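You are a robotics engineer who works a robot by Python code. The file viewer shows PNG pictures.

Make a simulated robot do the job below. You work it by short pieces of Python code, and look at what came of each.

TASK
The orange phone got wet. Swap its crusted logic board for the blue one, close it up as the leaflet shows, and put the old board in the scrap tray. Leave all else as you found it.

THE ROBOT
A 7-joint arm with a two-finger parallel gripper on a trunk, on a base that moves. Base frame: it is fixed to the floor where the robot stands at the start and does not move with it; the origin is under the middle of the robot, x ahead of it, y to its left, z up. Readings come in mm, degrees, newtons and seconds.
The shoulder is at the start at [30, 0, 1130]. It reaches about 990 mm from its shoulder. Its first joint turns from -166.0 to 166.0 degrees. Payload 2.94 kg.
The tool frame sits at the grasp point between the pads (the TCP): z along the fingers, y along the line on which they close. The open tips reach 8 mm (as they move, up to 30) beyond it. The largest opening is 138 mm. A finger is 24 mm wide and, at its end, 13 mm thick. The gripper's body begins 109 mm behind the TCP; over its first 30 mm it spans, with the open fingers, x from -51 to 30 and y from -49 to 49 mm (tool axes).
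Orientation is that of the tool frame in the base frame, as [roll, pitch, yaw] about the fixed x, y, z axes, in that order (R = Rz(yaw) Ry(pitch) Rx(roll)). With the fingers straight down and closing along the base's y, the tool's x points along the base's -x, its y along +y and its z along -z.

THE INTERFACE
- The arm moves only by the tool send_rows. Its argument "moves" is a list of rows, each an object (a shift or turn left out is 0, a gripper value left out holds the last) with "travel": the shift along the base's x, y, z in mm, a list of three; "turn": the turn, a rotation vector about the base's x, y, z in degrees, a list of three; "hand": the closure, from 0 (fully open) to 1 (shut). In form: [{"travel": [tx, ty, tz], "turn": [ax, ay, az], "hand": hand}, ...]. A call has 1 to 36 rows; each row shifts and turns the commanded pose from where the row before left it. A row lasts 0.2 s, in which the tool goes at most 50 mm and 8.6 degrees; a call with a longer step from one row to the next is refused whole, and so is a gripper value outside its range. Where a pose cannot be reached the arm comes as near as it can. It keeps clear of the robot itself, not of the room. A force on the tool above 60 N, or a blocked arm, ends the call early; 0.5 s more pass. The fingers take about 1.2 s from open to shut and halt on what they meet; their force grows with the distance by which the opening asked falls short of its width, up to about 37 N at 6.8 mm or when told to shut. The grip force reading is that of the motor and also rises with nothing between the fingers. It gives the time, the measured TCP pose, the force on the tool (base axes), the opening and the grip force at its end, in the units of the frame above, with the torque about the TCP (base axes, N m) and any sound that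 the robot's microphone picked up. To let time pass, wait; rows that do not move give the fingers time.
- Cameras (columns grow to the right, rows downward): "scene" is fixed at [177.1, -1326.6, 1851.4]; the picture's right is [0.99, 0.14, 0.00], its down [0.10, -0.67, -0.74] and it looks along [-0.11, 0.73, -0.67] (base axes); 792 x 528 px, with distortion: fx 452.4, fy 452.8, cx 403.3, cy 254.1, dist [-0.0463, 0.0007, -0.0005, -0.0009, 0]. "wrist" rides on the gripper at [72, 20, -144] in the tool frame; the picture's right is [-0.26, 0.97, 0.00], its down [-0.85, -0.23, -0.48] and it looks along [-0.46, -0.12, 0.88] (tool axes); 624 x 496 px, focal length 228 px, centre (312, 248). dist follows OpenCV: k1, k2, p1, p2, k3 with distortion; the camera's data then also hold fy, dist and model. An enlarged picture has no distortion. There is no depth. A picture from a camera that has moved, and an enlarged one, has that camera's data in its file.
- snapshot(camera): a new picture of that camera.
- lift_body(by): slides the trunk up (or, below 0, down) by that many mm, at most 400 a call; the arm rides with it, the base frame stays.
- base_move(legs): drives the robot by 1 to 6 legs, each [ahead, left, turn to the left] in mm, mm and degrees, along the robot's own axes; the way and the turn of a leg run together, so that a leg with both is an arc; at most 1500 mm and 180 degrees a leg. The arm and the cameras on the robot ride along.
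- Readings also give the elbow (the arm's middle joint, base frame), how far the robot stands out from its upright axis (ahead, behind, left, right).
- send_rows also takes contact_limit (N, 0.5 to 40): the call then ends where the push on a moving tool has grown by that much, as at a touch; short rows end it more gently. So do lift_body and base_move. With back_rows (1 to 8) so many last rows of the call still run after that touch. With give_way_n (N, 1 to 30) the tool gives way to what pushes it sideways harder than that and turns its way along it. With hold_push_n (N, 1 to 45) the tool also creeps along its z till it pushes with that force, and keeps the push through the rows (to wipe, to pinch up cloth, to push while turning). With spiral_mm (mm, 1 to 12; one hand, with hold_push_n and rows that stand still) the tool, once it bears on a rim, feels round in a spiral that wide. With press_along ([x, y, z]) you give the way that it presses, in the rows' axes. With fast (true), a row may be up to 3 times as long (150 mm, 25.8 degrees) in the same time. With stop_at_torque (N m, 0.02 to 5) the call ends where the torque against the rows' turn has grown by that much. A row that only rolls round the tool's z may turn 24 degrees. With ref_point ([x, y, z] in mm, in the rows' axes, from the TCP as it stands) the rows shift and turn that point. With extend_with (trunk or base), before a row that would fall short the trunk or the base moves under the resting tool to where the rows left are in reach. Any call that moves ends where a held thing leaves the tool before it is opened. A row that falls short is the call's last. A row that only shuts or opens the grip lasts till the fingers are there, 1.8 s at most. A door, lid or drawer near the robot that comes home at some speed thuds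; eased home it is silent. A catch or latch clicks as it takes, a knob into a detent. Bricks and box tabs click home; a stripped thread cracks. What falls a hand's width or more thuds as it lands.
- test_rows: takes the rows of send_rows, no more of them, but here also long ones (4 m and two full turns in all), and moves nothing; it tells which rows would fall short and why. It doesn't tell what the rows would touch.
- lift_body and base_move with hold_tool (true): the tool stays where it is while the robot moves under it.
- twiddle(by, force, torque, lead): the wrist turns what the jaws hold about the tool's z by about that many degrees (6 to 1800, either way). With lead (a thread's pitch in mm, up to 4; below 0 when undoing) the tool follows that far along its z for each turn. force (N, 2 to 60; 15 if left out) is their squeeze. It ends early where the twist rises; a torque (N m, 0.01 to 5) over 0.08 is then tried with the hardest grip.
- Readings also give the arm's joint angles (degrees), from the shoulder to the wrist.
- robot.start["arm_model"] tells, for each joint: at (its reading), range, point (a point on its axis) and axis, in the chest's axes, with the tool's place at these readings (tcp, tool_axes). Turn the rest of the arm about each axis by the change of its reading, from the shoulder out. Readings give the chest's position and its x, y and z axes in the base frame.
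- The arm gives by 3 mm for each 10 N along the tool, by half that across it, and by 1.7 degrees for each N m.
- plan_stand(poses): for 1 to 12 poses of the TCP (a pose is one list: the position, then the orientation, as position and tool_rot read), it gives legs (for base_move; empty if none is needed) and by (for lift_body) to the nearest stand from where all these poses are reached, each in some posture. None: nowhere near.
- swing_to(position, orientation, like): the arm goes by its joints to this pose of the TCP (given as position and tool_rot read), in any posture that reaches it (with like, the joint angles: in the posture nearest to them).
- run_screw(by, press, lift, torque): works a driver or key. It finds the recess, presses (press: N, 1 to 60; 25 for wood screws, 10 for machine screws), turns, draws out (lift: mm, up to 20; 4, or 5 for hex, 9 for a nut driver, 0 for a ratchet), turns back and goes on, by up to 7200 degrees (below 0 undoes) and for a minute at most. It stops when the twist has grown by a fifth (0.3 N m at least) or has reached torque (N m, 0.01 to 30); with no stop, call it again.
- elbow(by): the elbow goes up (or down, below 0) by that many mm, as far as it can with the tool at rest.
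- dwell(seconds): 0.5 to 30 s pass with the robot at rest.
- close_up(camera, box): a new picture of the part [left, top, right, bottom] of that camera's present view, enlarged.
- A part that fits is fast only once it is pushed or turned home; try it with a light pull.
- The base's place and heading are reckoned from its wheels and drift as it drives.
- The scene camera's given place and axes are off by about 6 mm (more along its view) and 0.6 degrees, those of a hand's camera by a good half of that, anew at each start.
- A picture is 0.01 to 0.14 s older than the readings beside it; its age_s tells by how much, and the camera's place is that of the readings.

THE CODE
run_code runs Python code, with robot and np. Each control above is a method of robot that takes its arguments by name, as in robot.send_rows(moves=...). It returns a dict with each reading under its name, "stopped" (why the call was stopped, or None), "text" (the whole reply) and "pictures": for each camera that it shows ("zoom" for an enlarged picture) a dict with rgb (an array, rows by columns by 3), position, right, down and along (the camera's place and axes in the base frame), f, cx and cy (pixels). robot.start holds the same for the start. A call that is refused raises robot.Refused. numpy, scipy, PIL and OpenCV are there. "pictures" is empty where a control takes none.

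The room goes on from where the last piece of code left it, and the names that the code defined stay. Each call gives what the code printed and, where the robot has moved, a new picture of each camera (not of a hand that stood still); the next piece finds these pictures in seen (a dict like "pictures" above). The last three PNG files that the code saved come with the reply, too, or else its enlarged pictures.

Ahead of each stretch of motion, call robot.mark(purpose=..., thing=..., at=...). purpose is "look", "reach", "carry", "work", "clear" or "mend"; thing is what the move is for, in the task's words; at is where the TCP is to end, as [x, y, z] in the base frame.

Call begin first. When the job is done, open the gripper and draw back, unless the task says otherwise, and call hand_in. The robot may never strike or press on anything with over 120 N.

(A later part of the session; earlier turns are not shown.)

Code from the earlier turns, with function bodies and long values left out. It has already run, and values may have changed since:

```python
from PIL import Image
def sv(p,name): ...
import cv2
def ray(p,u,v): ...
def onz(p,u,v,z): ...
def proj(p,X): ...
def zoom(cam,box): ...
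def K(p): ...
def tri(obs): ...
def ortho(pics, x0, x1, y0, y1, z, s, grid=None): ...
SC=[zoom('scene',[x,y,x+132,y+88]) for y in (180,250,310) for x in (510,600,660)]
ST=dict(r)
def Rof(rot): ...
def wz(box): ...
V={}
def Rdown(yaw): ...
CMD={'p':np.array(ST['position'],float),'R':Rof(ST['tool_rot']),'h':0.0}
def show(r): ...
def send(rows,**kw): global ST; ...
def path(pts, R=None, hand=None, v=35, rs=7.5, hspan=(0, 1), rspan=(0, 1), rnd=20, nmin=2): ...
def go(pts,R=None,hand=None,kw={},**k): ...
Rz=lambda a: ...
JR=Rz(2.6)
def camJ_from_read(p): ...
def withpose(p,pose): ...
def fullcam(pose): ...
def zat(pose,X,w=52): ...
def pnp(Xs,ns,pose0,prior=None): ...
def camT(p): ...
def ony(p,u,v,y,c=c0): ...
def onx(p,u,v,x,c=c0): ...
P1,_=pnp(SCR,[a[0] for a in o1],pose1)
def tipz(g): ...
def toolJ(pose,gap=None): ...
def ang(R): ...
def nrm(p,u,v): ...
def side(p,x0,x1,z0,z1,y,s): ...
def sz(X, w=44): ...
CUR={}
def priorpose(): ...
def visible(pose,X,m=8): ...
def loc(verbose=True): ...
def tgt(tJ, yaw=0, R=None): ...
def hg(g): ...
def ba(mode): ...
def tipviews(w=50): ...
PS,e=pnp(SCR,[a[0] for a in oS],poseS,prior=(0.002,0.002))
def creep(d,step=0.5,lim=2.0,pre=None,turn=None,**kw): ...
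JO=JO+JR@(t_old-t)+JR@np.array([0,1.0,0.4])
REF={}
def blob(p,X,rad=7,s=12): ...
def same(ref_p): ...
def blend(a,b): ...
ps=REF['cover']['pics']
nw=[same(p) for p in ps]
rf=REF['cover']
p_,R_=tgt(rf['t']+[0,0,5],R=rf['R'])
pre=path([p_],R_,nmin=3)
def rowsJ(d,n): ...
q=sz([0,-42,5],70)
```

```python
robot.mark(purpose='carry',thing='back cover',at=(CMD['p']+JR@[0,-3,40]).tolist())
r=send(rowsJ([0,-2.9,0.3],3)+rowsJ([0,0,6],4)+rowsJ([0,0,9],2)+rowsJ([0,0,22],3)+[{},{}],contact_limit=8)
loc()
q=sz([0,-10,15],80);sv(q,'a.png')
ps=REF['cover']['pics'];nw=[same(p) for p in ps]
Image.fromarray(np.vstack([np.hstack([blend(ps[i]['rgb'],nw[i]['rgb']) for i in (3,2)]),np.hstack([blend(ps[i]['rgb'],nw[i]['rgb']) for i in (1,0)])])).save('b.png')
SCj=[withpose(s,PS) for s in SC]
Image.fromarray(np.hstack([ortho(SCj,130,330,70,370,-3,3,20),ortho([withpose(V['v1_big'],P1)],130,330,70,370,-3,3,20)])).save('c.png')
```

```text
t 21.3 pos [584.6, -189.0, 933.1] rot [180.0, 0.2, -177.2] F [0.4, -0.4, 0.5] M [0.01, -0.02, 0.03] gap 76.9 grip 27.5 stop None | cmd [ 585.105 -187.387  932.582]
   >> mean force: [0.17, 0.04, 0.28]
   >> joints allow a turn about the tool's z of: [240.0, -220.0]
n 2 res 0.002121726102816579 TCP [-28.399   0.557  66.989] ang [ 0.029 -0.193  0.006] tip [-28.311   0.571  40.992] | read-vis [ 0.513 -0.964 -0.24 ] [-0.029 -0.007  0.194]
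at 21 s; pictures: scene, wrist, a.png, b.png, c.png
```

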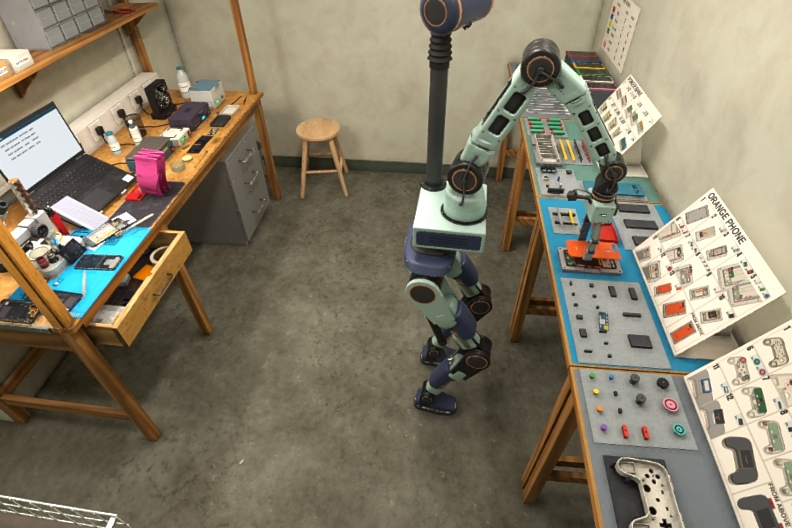

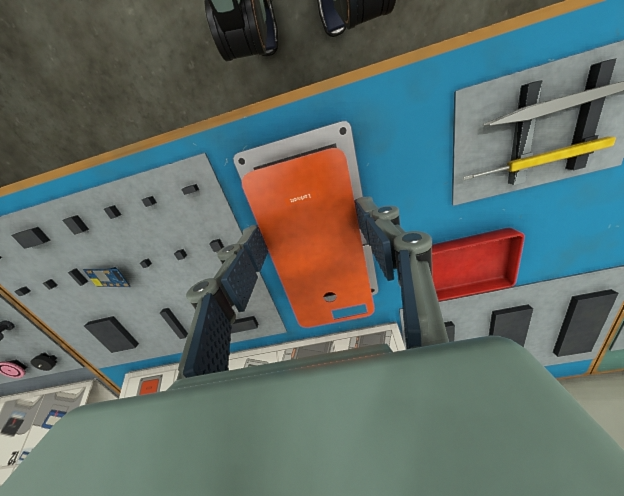

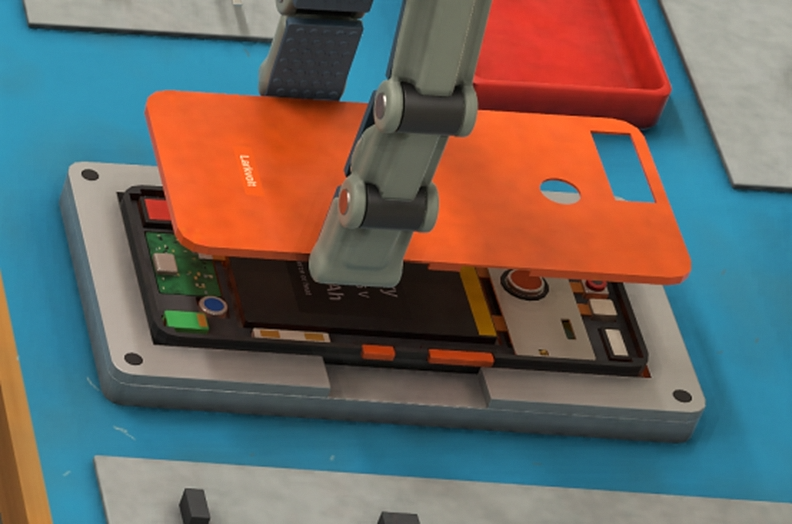

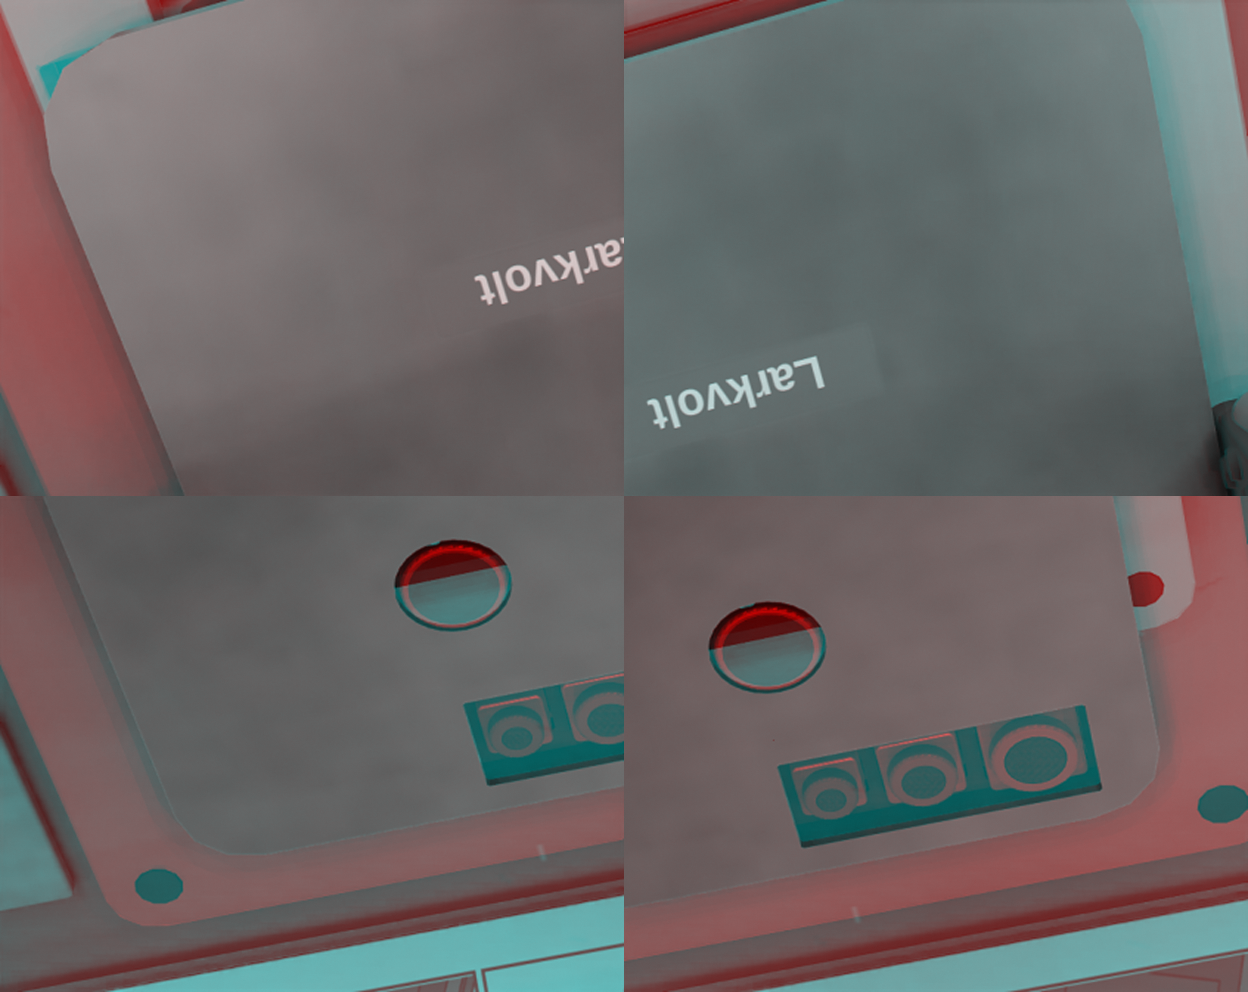

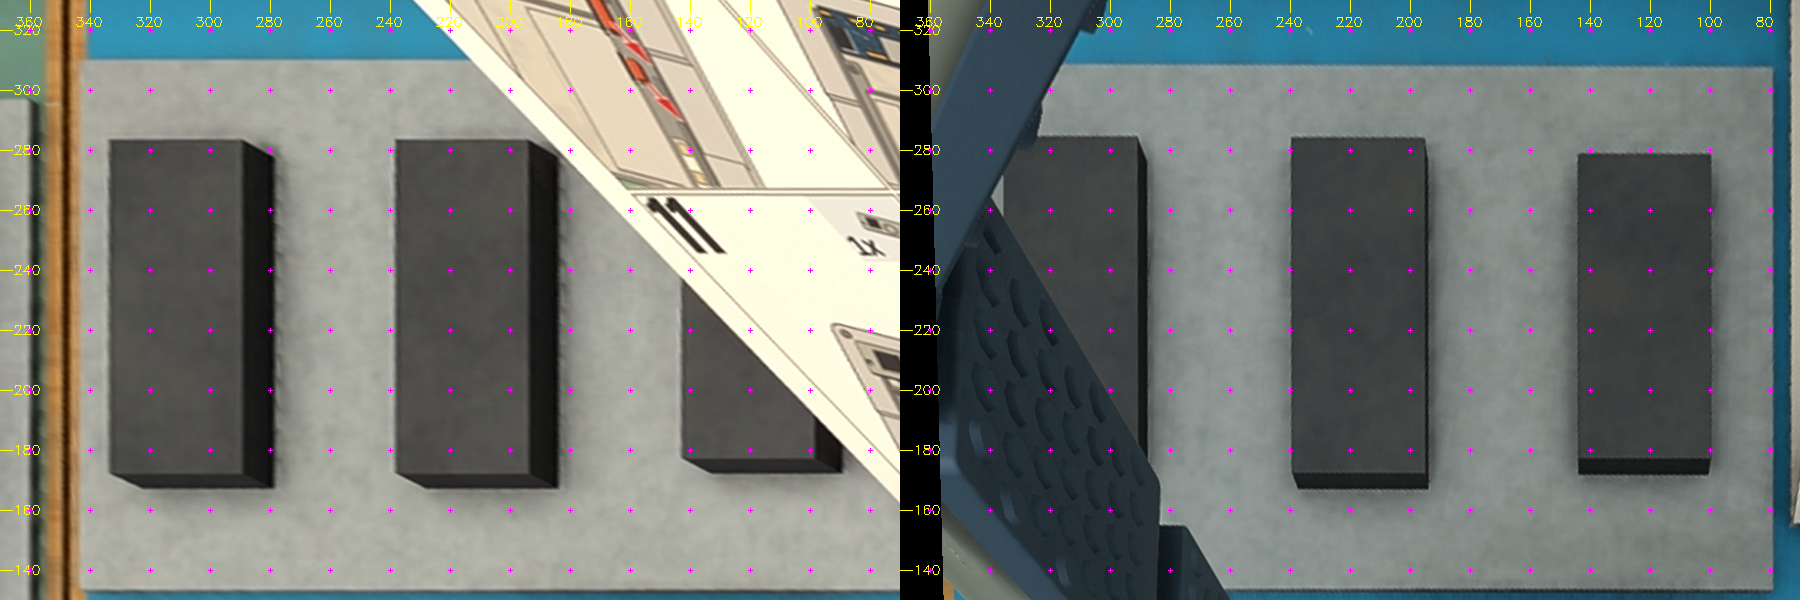

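```python
def B(pJ): return JO+JR@np.array(pJ,float)
def off(): return CMD['p']-B(CUR['t'])
OFF=np.array([0,0.5,-0.3])
robot.mark(purpose='carry',thing='back cover',at=B([195,217,19]).tolist())
r=go([B([10,175,72])+OFF,B([195,217,62])+OFF,B([195,217,25])+OFF],v=40,rnd=60)
r=creep([0,0,-10],0.8,3.5)
loc()
sv(wz([200,100,420,345]),'a.png')
q=sz([215,217,0],80);sv(q,'b.png')
```

```text
t 24.7 pos [796.6, 37.6, 890.0] rot [179.8, 0.4, -177.2] F [-0.6, -1.1, 0.6] M [0.0, 0.02, -0.05] gap 76.9 grip 27.9 stop None | cmd [797.394  38.793 891.052]
   >> joints allow a turn about the tool's z of: [180.0, -210.0]
t 27.1 pos [796.1, 38.0, 885.6] rot [179.7, 0.4, -177.2] F [0.2, 0.9, 0.8] M [0.02, 0.01, -0.01] gap 76.9 grip 27.3 stop stopped in row 9: the force on the tool changed by as much as was asked; the commanded pose now lies on the row's line, as far along as the tool got | cmd [796.1  38.  885.6]
   >> joints allow a turn about the tool's z of: [180.0, -210.0]
   >> stopped in row 9: the force on the tool changed by as much as was asked; the commanded pose now lies on the row's line, as far along as the tool got
n 1 res 0.00011343285190545949 TCP [196.513 217.202  18.273] ang [ 0.32  -0.437  0.24 ] tip [196.711 217.348  -7.722] | read-vis [-2.819 -0.436  0.975] [-0.019  0.038 -0.039]
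at 27 s; pictures: scene, wrist, a.png, b.png
```

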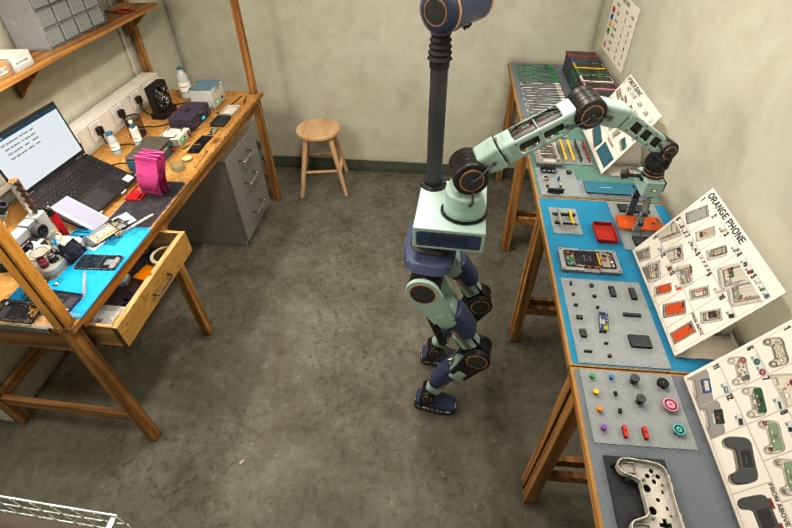

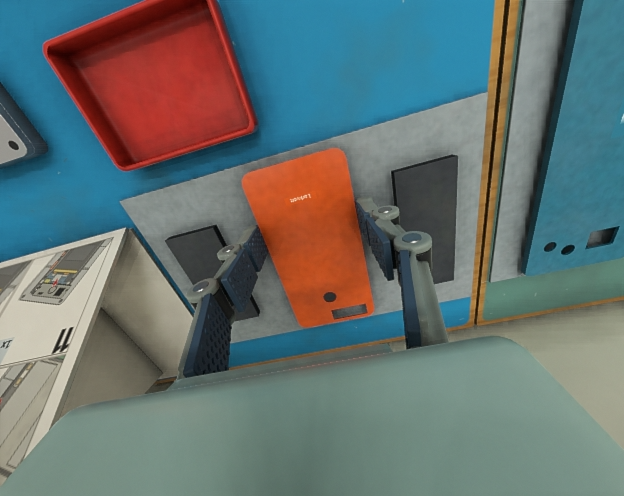

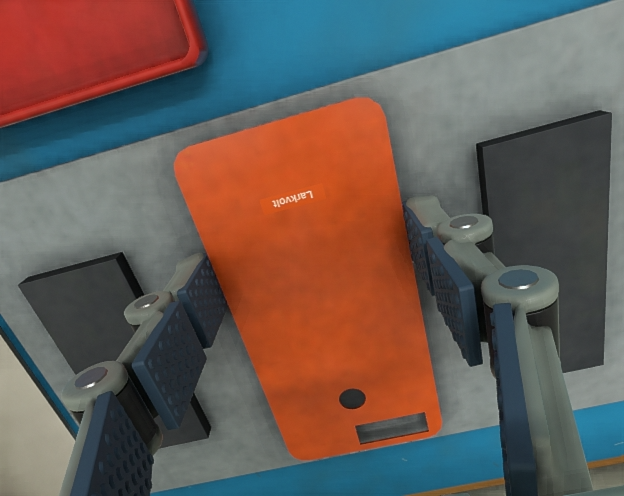

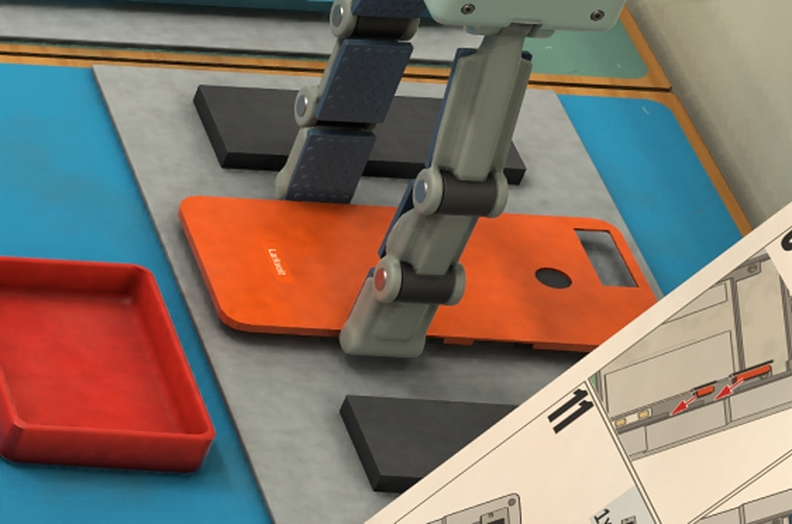

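```python
REF['cover']['put']=dict(cmd=CMD['p'].copy(),R=CMD['R'].copy(),pos=ST['position'],t=CUR['t'].copy())
robot.mark(purpose='clear',thing='back cover',at=(CMD['p']+[0,0,30]).tolist())
r=send([{'hand':hg(92)},{'travel':[0,0,6]},{'travel':[0,0,14]}])
REF['cover']['after']=wz([200,100,420,345]);sv(REF['cover']['after'],'c.png')
robot.mark(purpose='reach',thing='fingerprint sensor',at=B([20,0,66]).tolist())
r=go([B([170,205,70]),B([60,160,72]),B([20,0,66])],v=42,rnd=60)
loc()
def tiles(xs,ys,z,w=70): return [zat(CUR['pose'],[x,y,z],w) for x in xs for y in ys]
TA=tiles([-65,-35,-5,25,50,72],[-22,0,22],2,80)
Image.fromarray(ortho(TA,-90,90,-50,50,2,9,10)).save('a.png')
SA=[sz([x,0,0],50) for x in (-55,0,55)]
Image.fromarray(ortho(SA,-90,90,-50,50,2,9,10)).save('b.png')
```

```text
t 28.4 pos [797.3, 37.5, 904.0] rot [179.7, 0.4, -177.2] F [0.0, 0.3, 0.0] M [0.03, -0.01, 0.02] gap 92.0 grip 0.1 stop None | cmd [796.1  38.  905.6]
   >> joints allow a turn about the tool's z of: [180.0, -210.0]
t 31.2 pos [632.9, -186.9, 931.8] rot [179.7, 0.4, -177.2] F [-0.6, 0.2, -0.3] M [-0.01, -0.02, -0.01] gap 92.0 grip 0.1 stop None | cmd [ 632.418 -186.422  932.352]
   >> joints allow a turn about the tool's z of: [230.0, -220.0]
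n 4 res 0.008948813412173351 TCP [20.764 -0.182 66.811] ang [ 0.277 -0.112  0.032] tip [20.809 -0.071 43.705] | read-vis [-0.305 -0.317 -1.362] [ 0.024 -0.288  0.169]
at 31 s; pictures: scene, wrist, c.png, a.png, b.png
```

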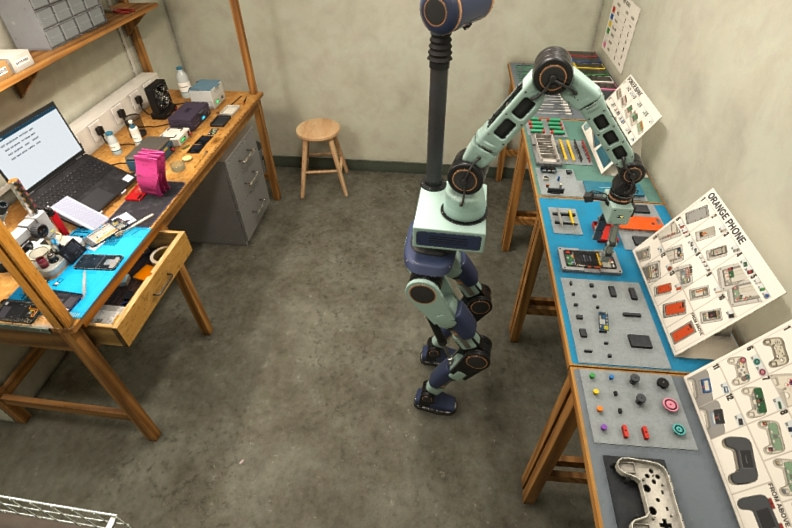

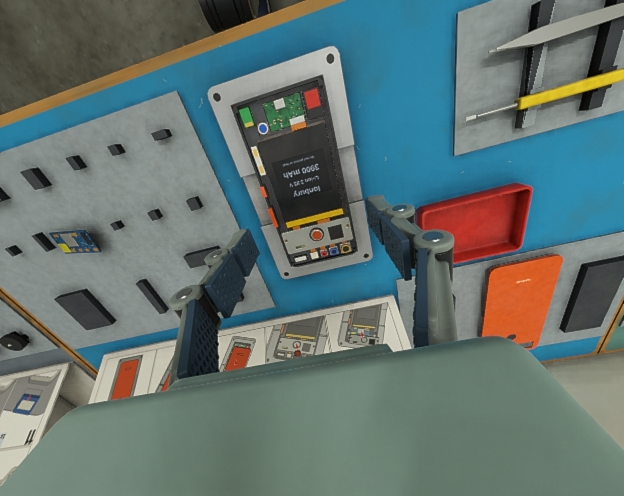

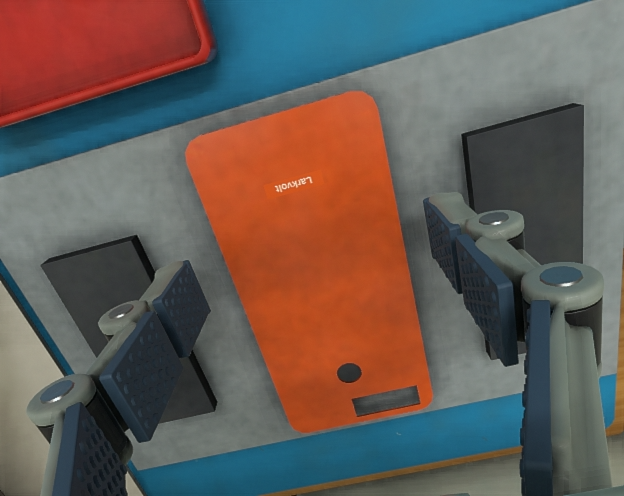

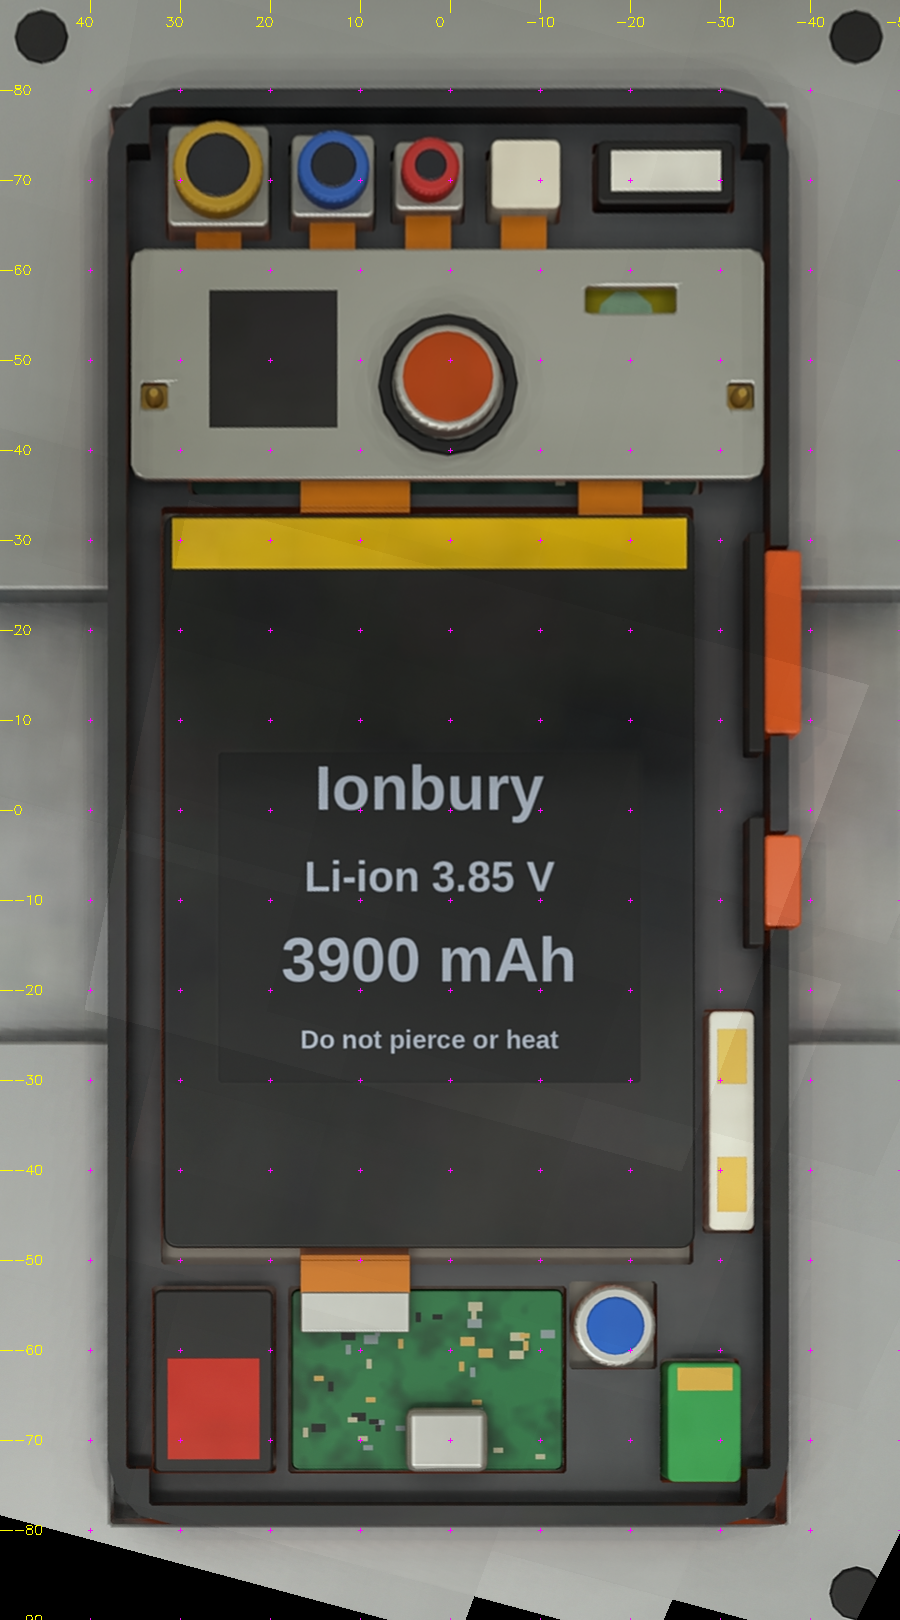

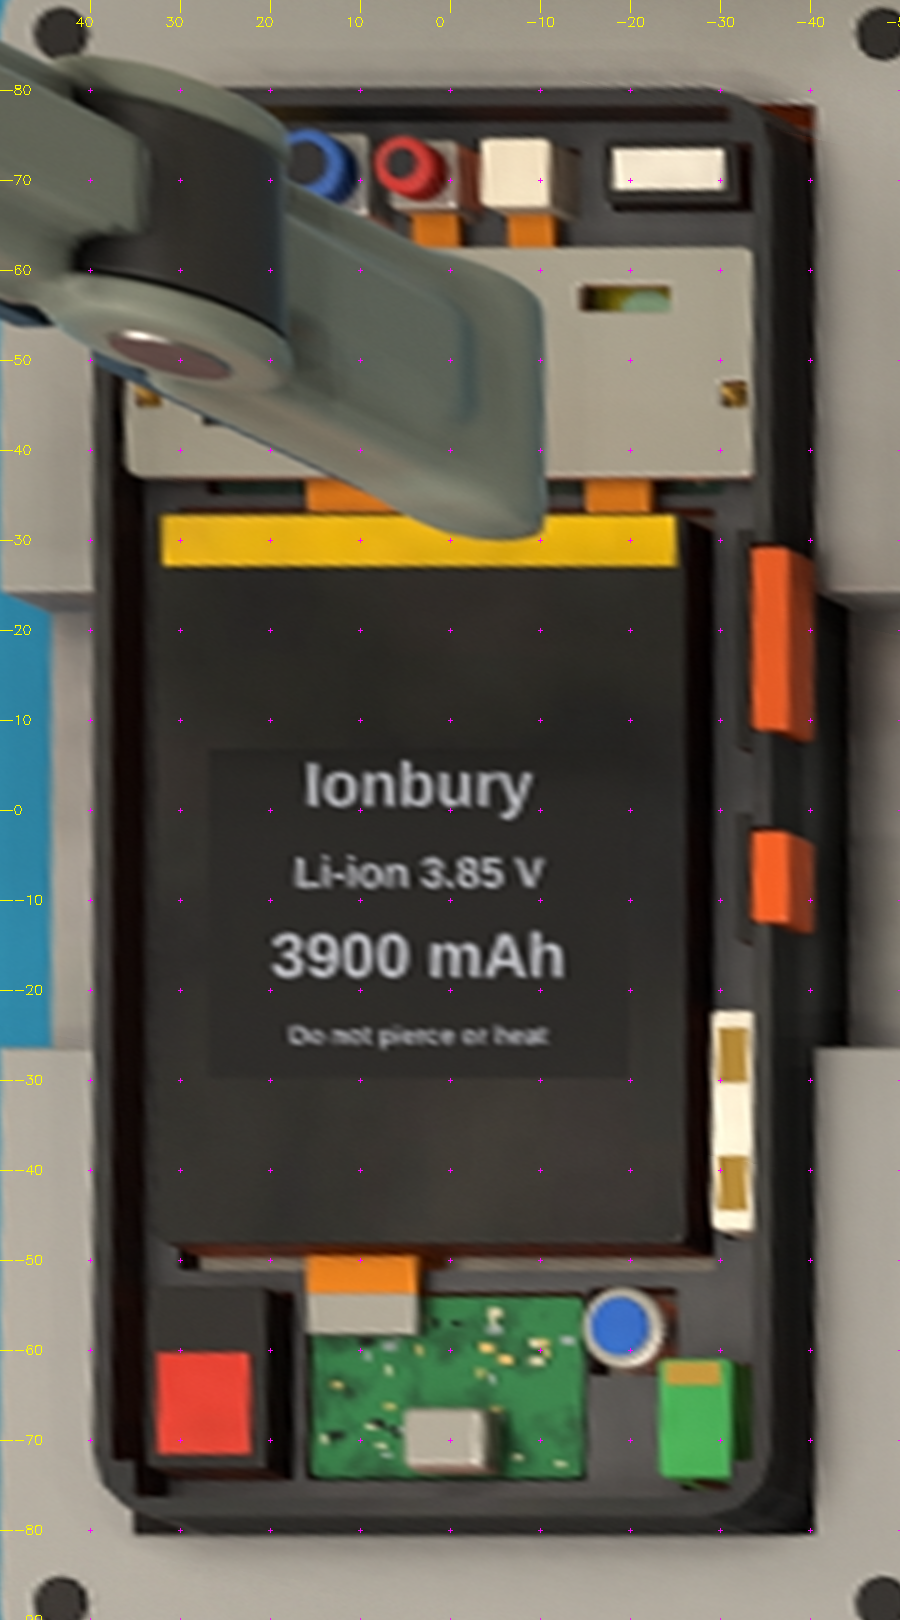

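```python
PA=CUR['pose']
MA=[zat(PA,[x,y,-5],90) for x in (-40,30,105) for y in (-120,-200,-280)]
p_,R_=tgt([48,0,12+tipz(24)])
robot.mark(purpose='reach',thing='shield plate with the fingerprint sensor',at=p_.tolist())
r=go(p_,R_,hand=hg(24),v=12,nmin=6)
loc()
PB=CUR['pose']
TB=tiles([-40,-10,15,35,55,72],[-24,0,24],2,70)
Image.fromarray(ortho(TB,20,95,-50,50,2,12,10)).save('a.png')
Image.fromarray(tipviews(60)).save('b.png')
sv(sz([48,0,5],40),'c.png')
```

```text
t 32.8 pos [659.6, -184.9, 908.3] rot [-179.9, -0.1, -177.6] F [0.3, -0.4, -0.5] M [0.03, -0.01, 0.04] gap 24.1 grip 0.0 stop None | cmd [ 659.618 -185.004  907.531]
   >> joints allow a turn about the tool's z of: [230.0, -210.0]
n 1 res 4.024600059482353e-05 TCP [48.1    0.148 41.725] ang [-0.101  0.087 -0.195] tip [48.055  0.096 11.734] | read-vis [-0.877  0.139  0.224] [ 0.001  0.014 -0.005]
at 33 s; pictures: scene, wrist, a.png, b.png, c.png
```

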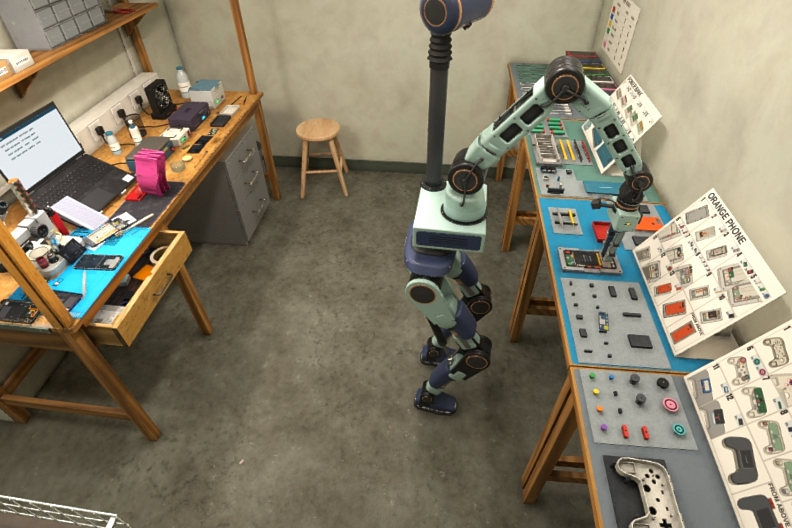

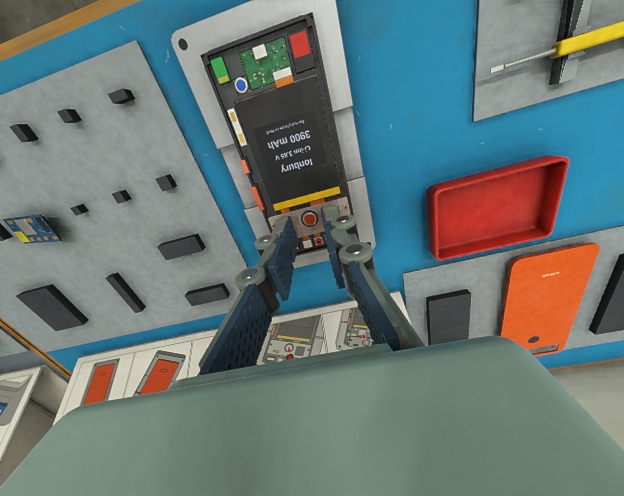

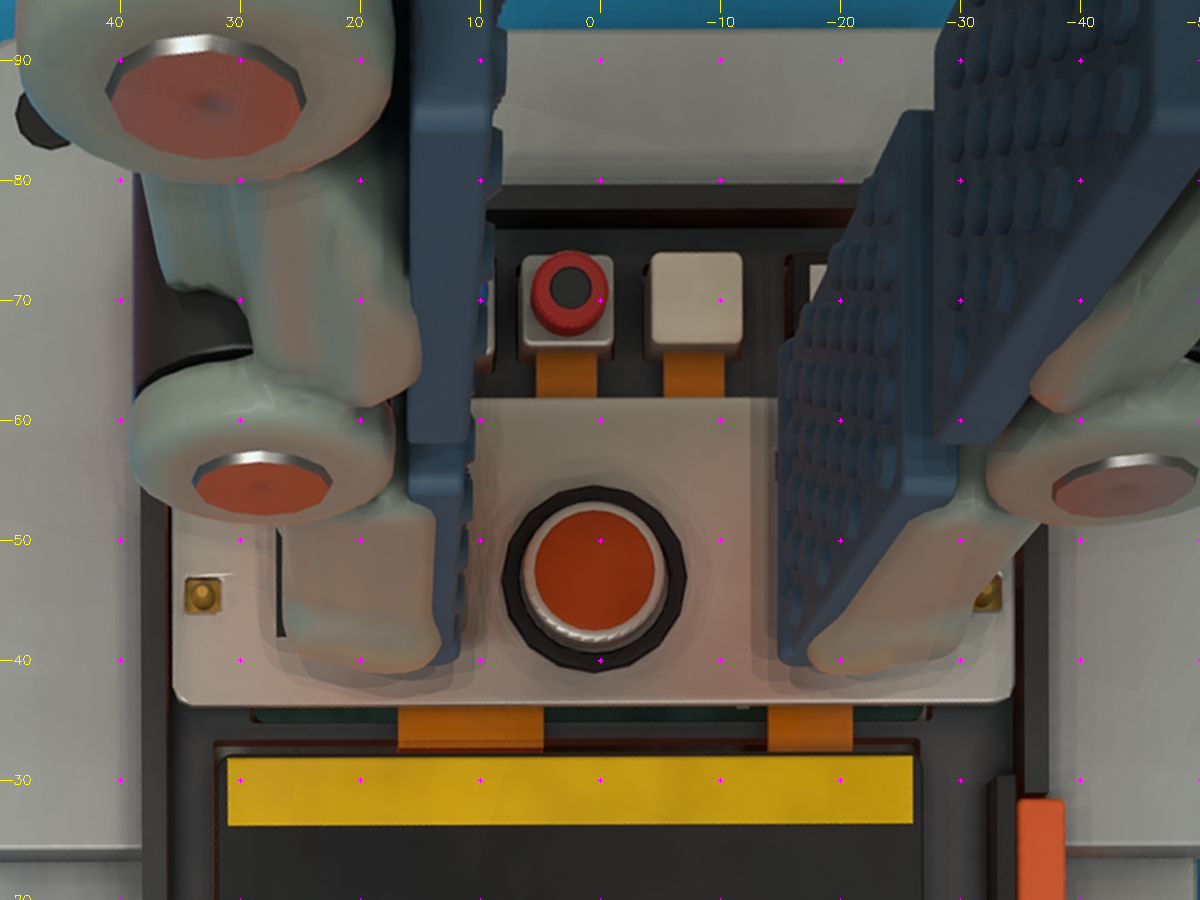

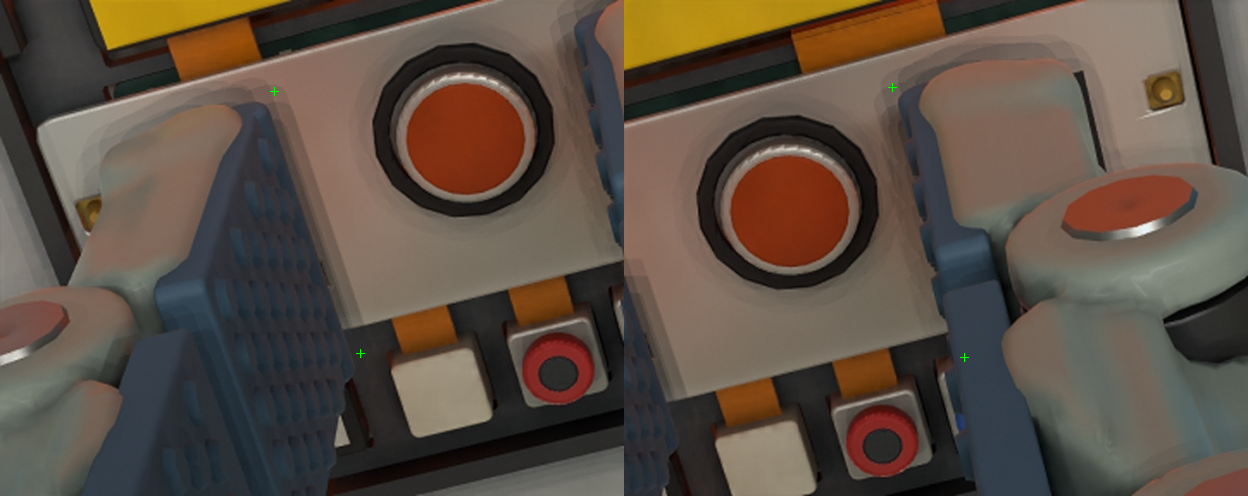

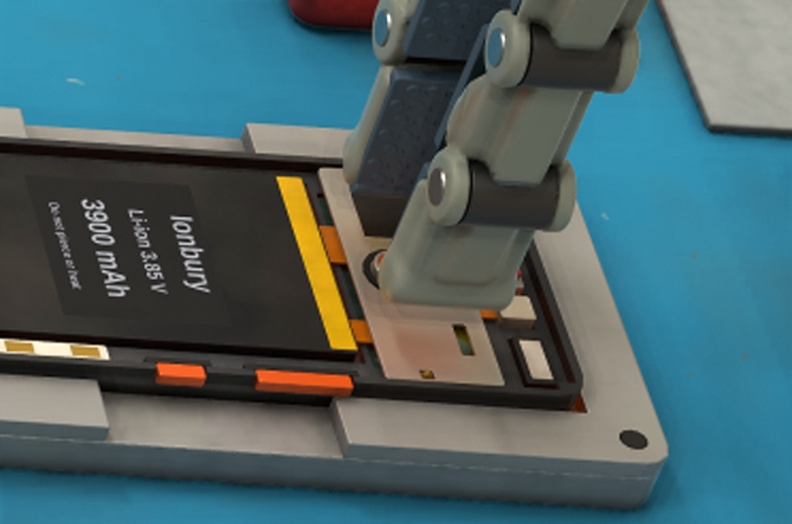

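```python
def mosaic(rows=3):
    return [wz([u,v,u+156,v+124]) for v in (0,124,248)[:rows] for u in (0,156,312,468)]
MB=mosaic()
Image.fromarray(ortho(MA,-110,160,-400,-60,-4,5,10)).save('a.png')
Image.fromarray(ortho(SCj,-110,160,-400,-60,-4,5,10)).save('b.png')
Image.fromarray(ortho([withpose(m,PB) for m in MB],-120,320,-400,360,-12.5,2,20)).save('c.png')
```

```text
at 33 s; pictures: a.png, b.png, c.png
```

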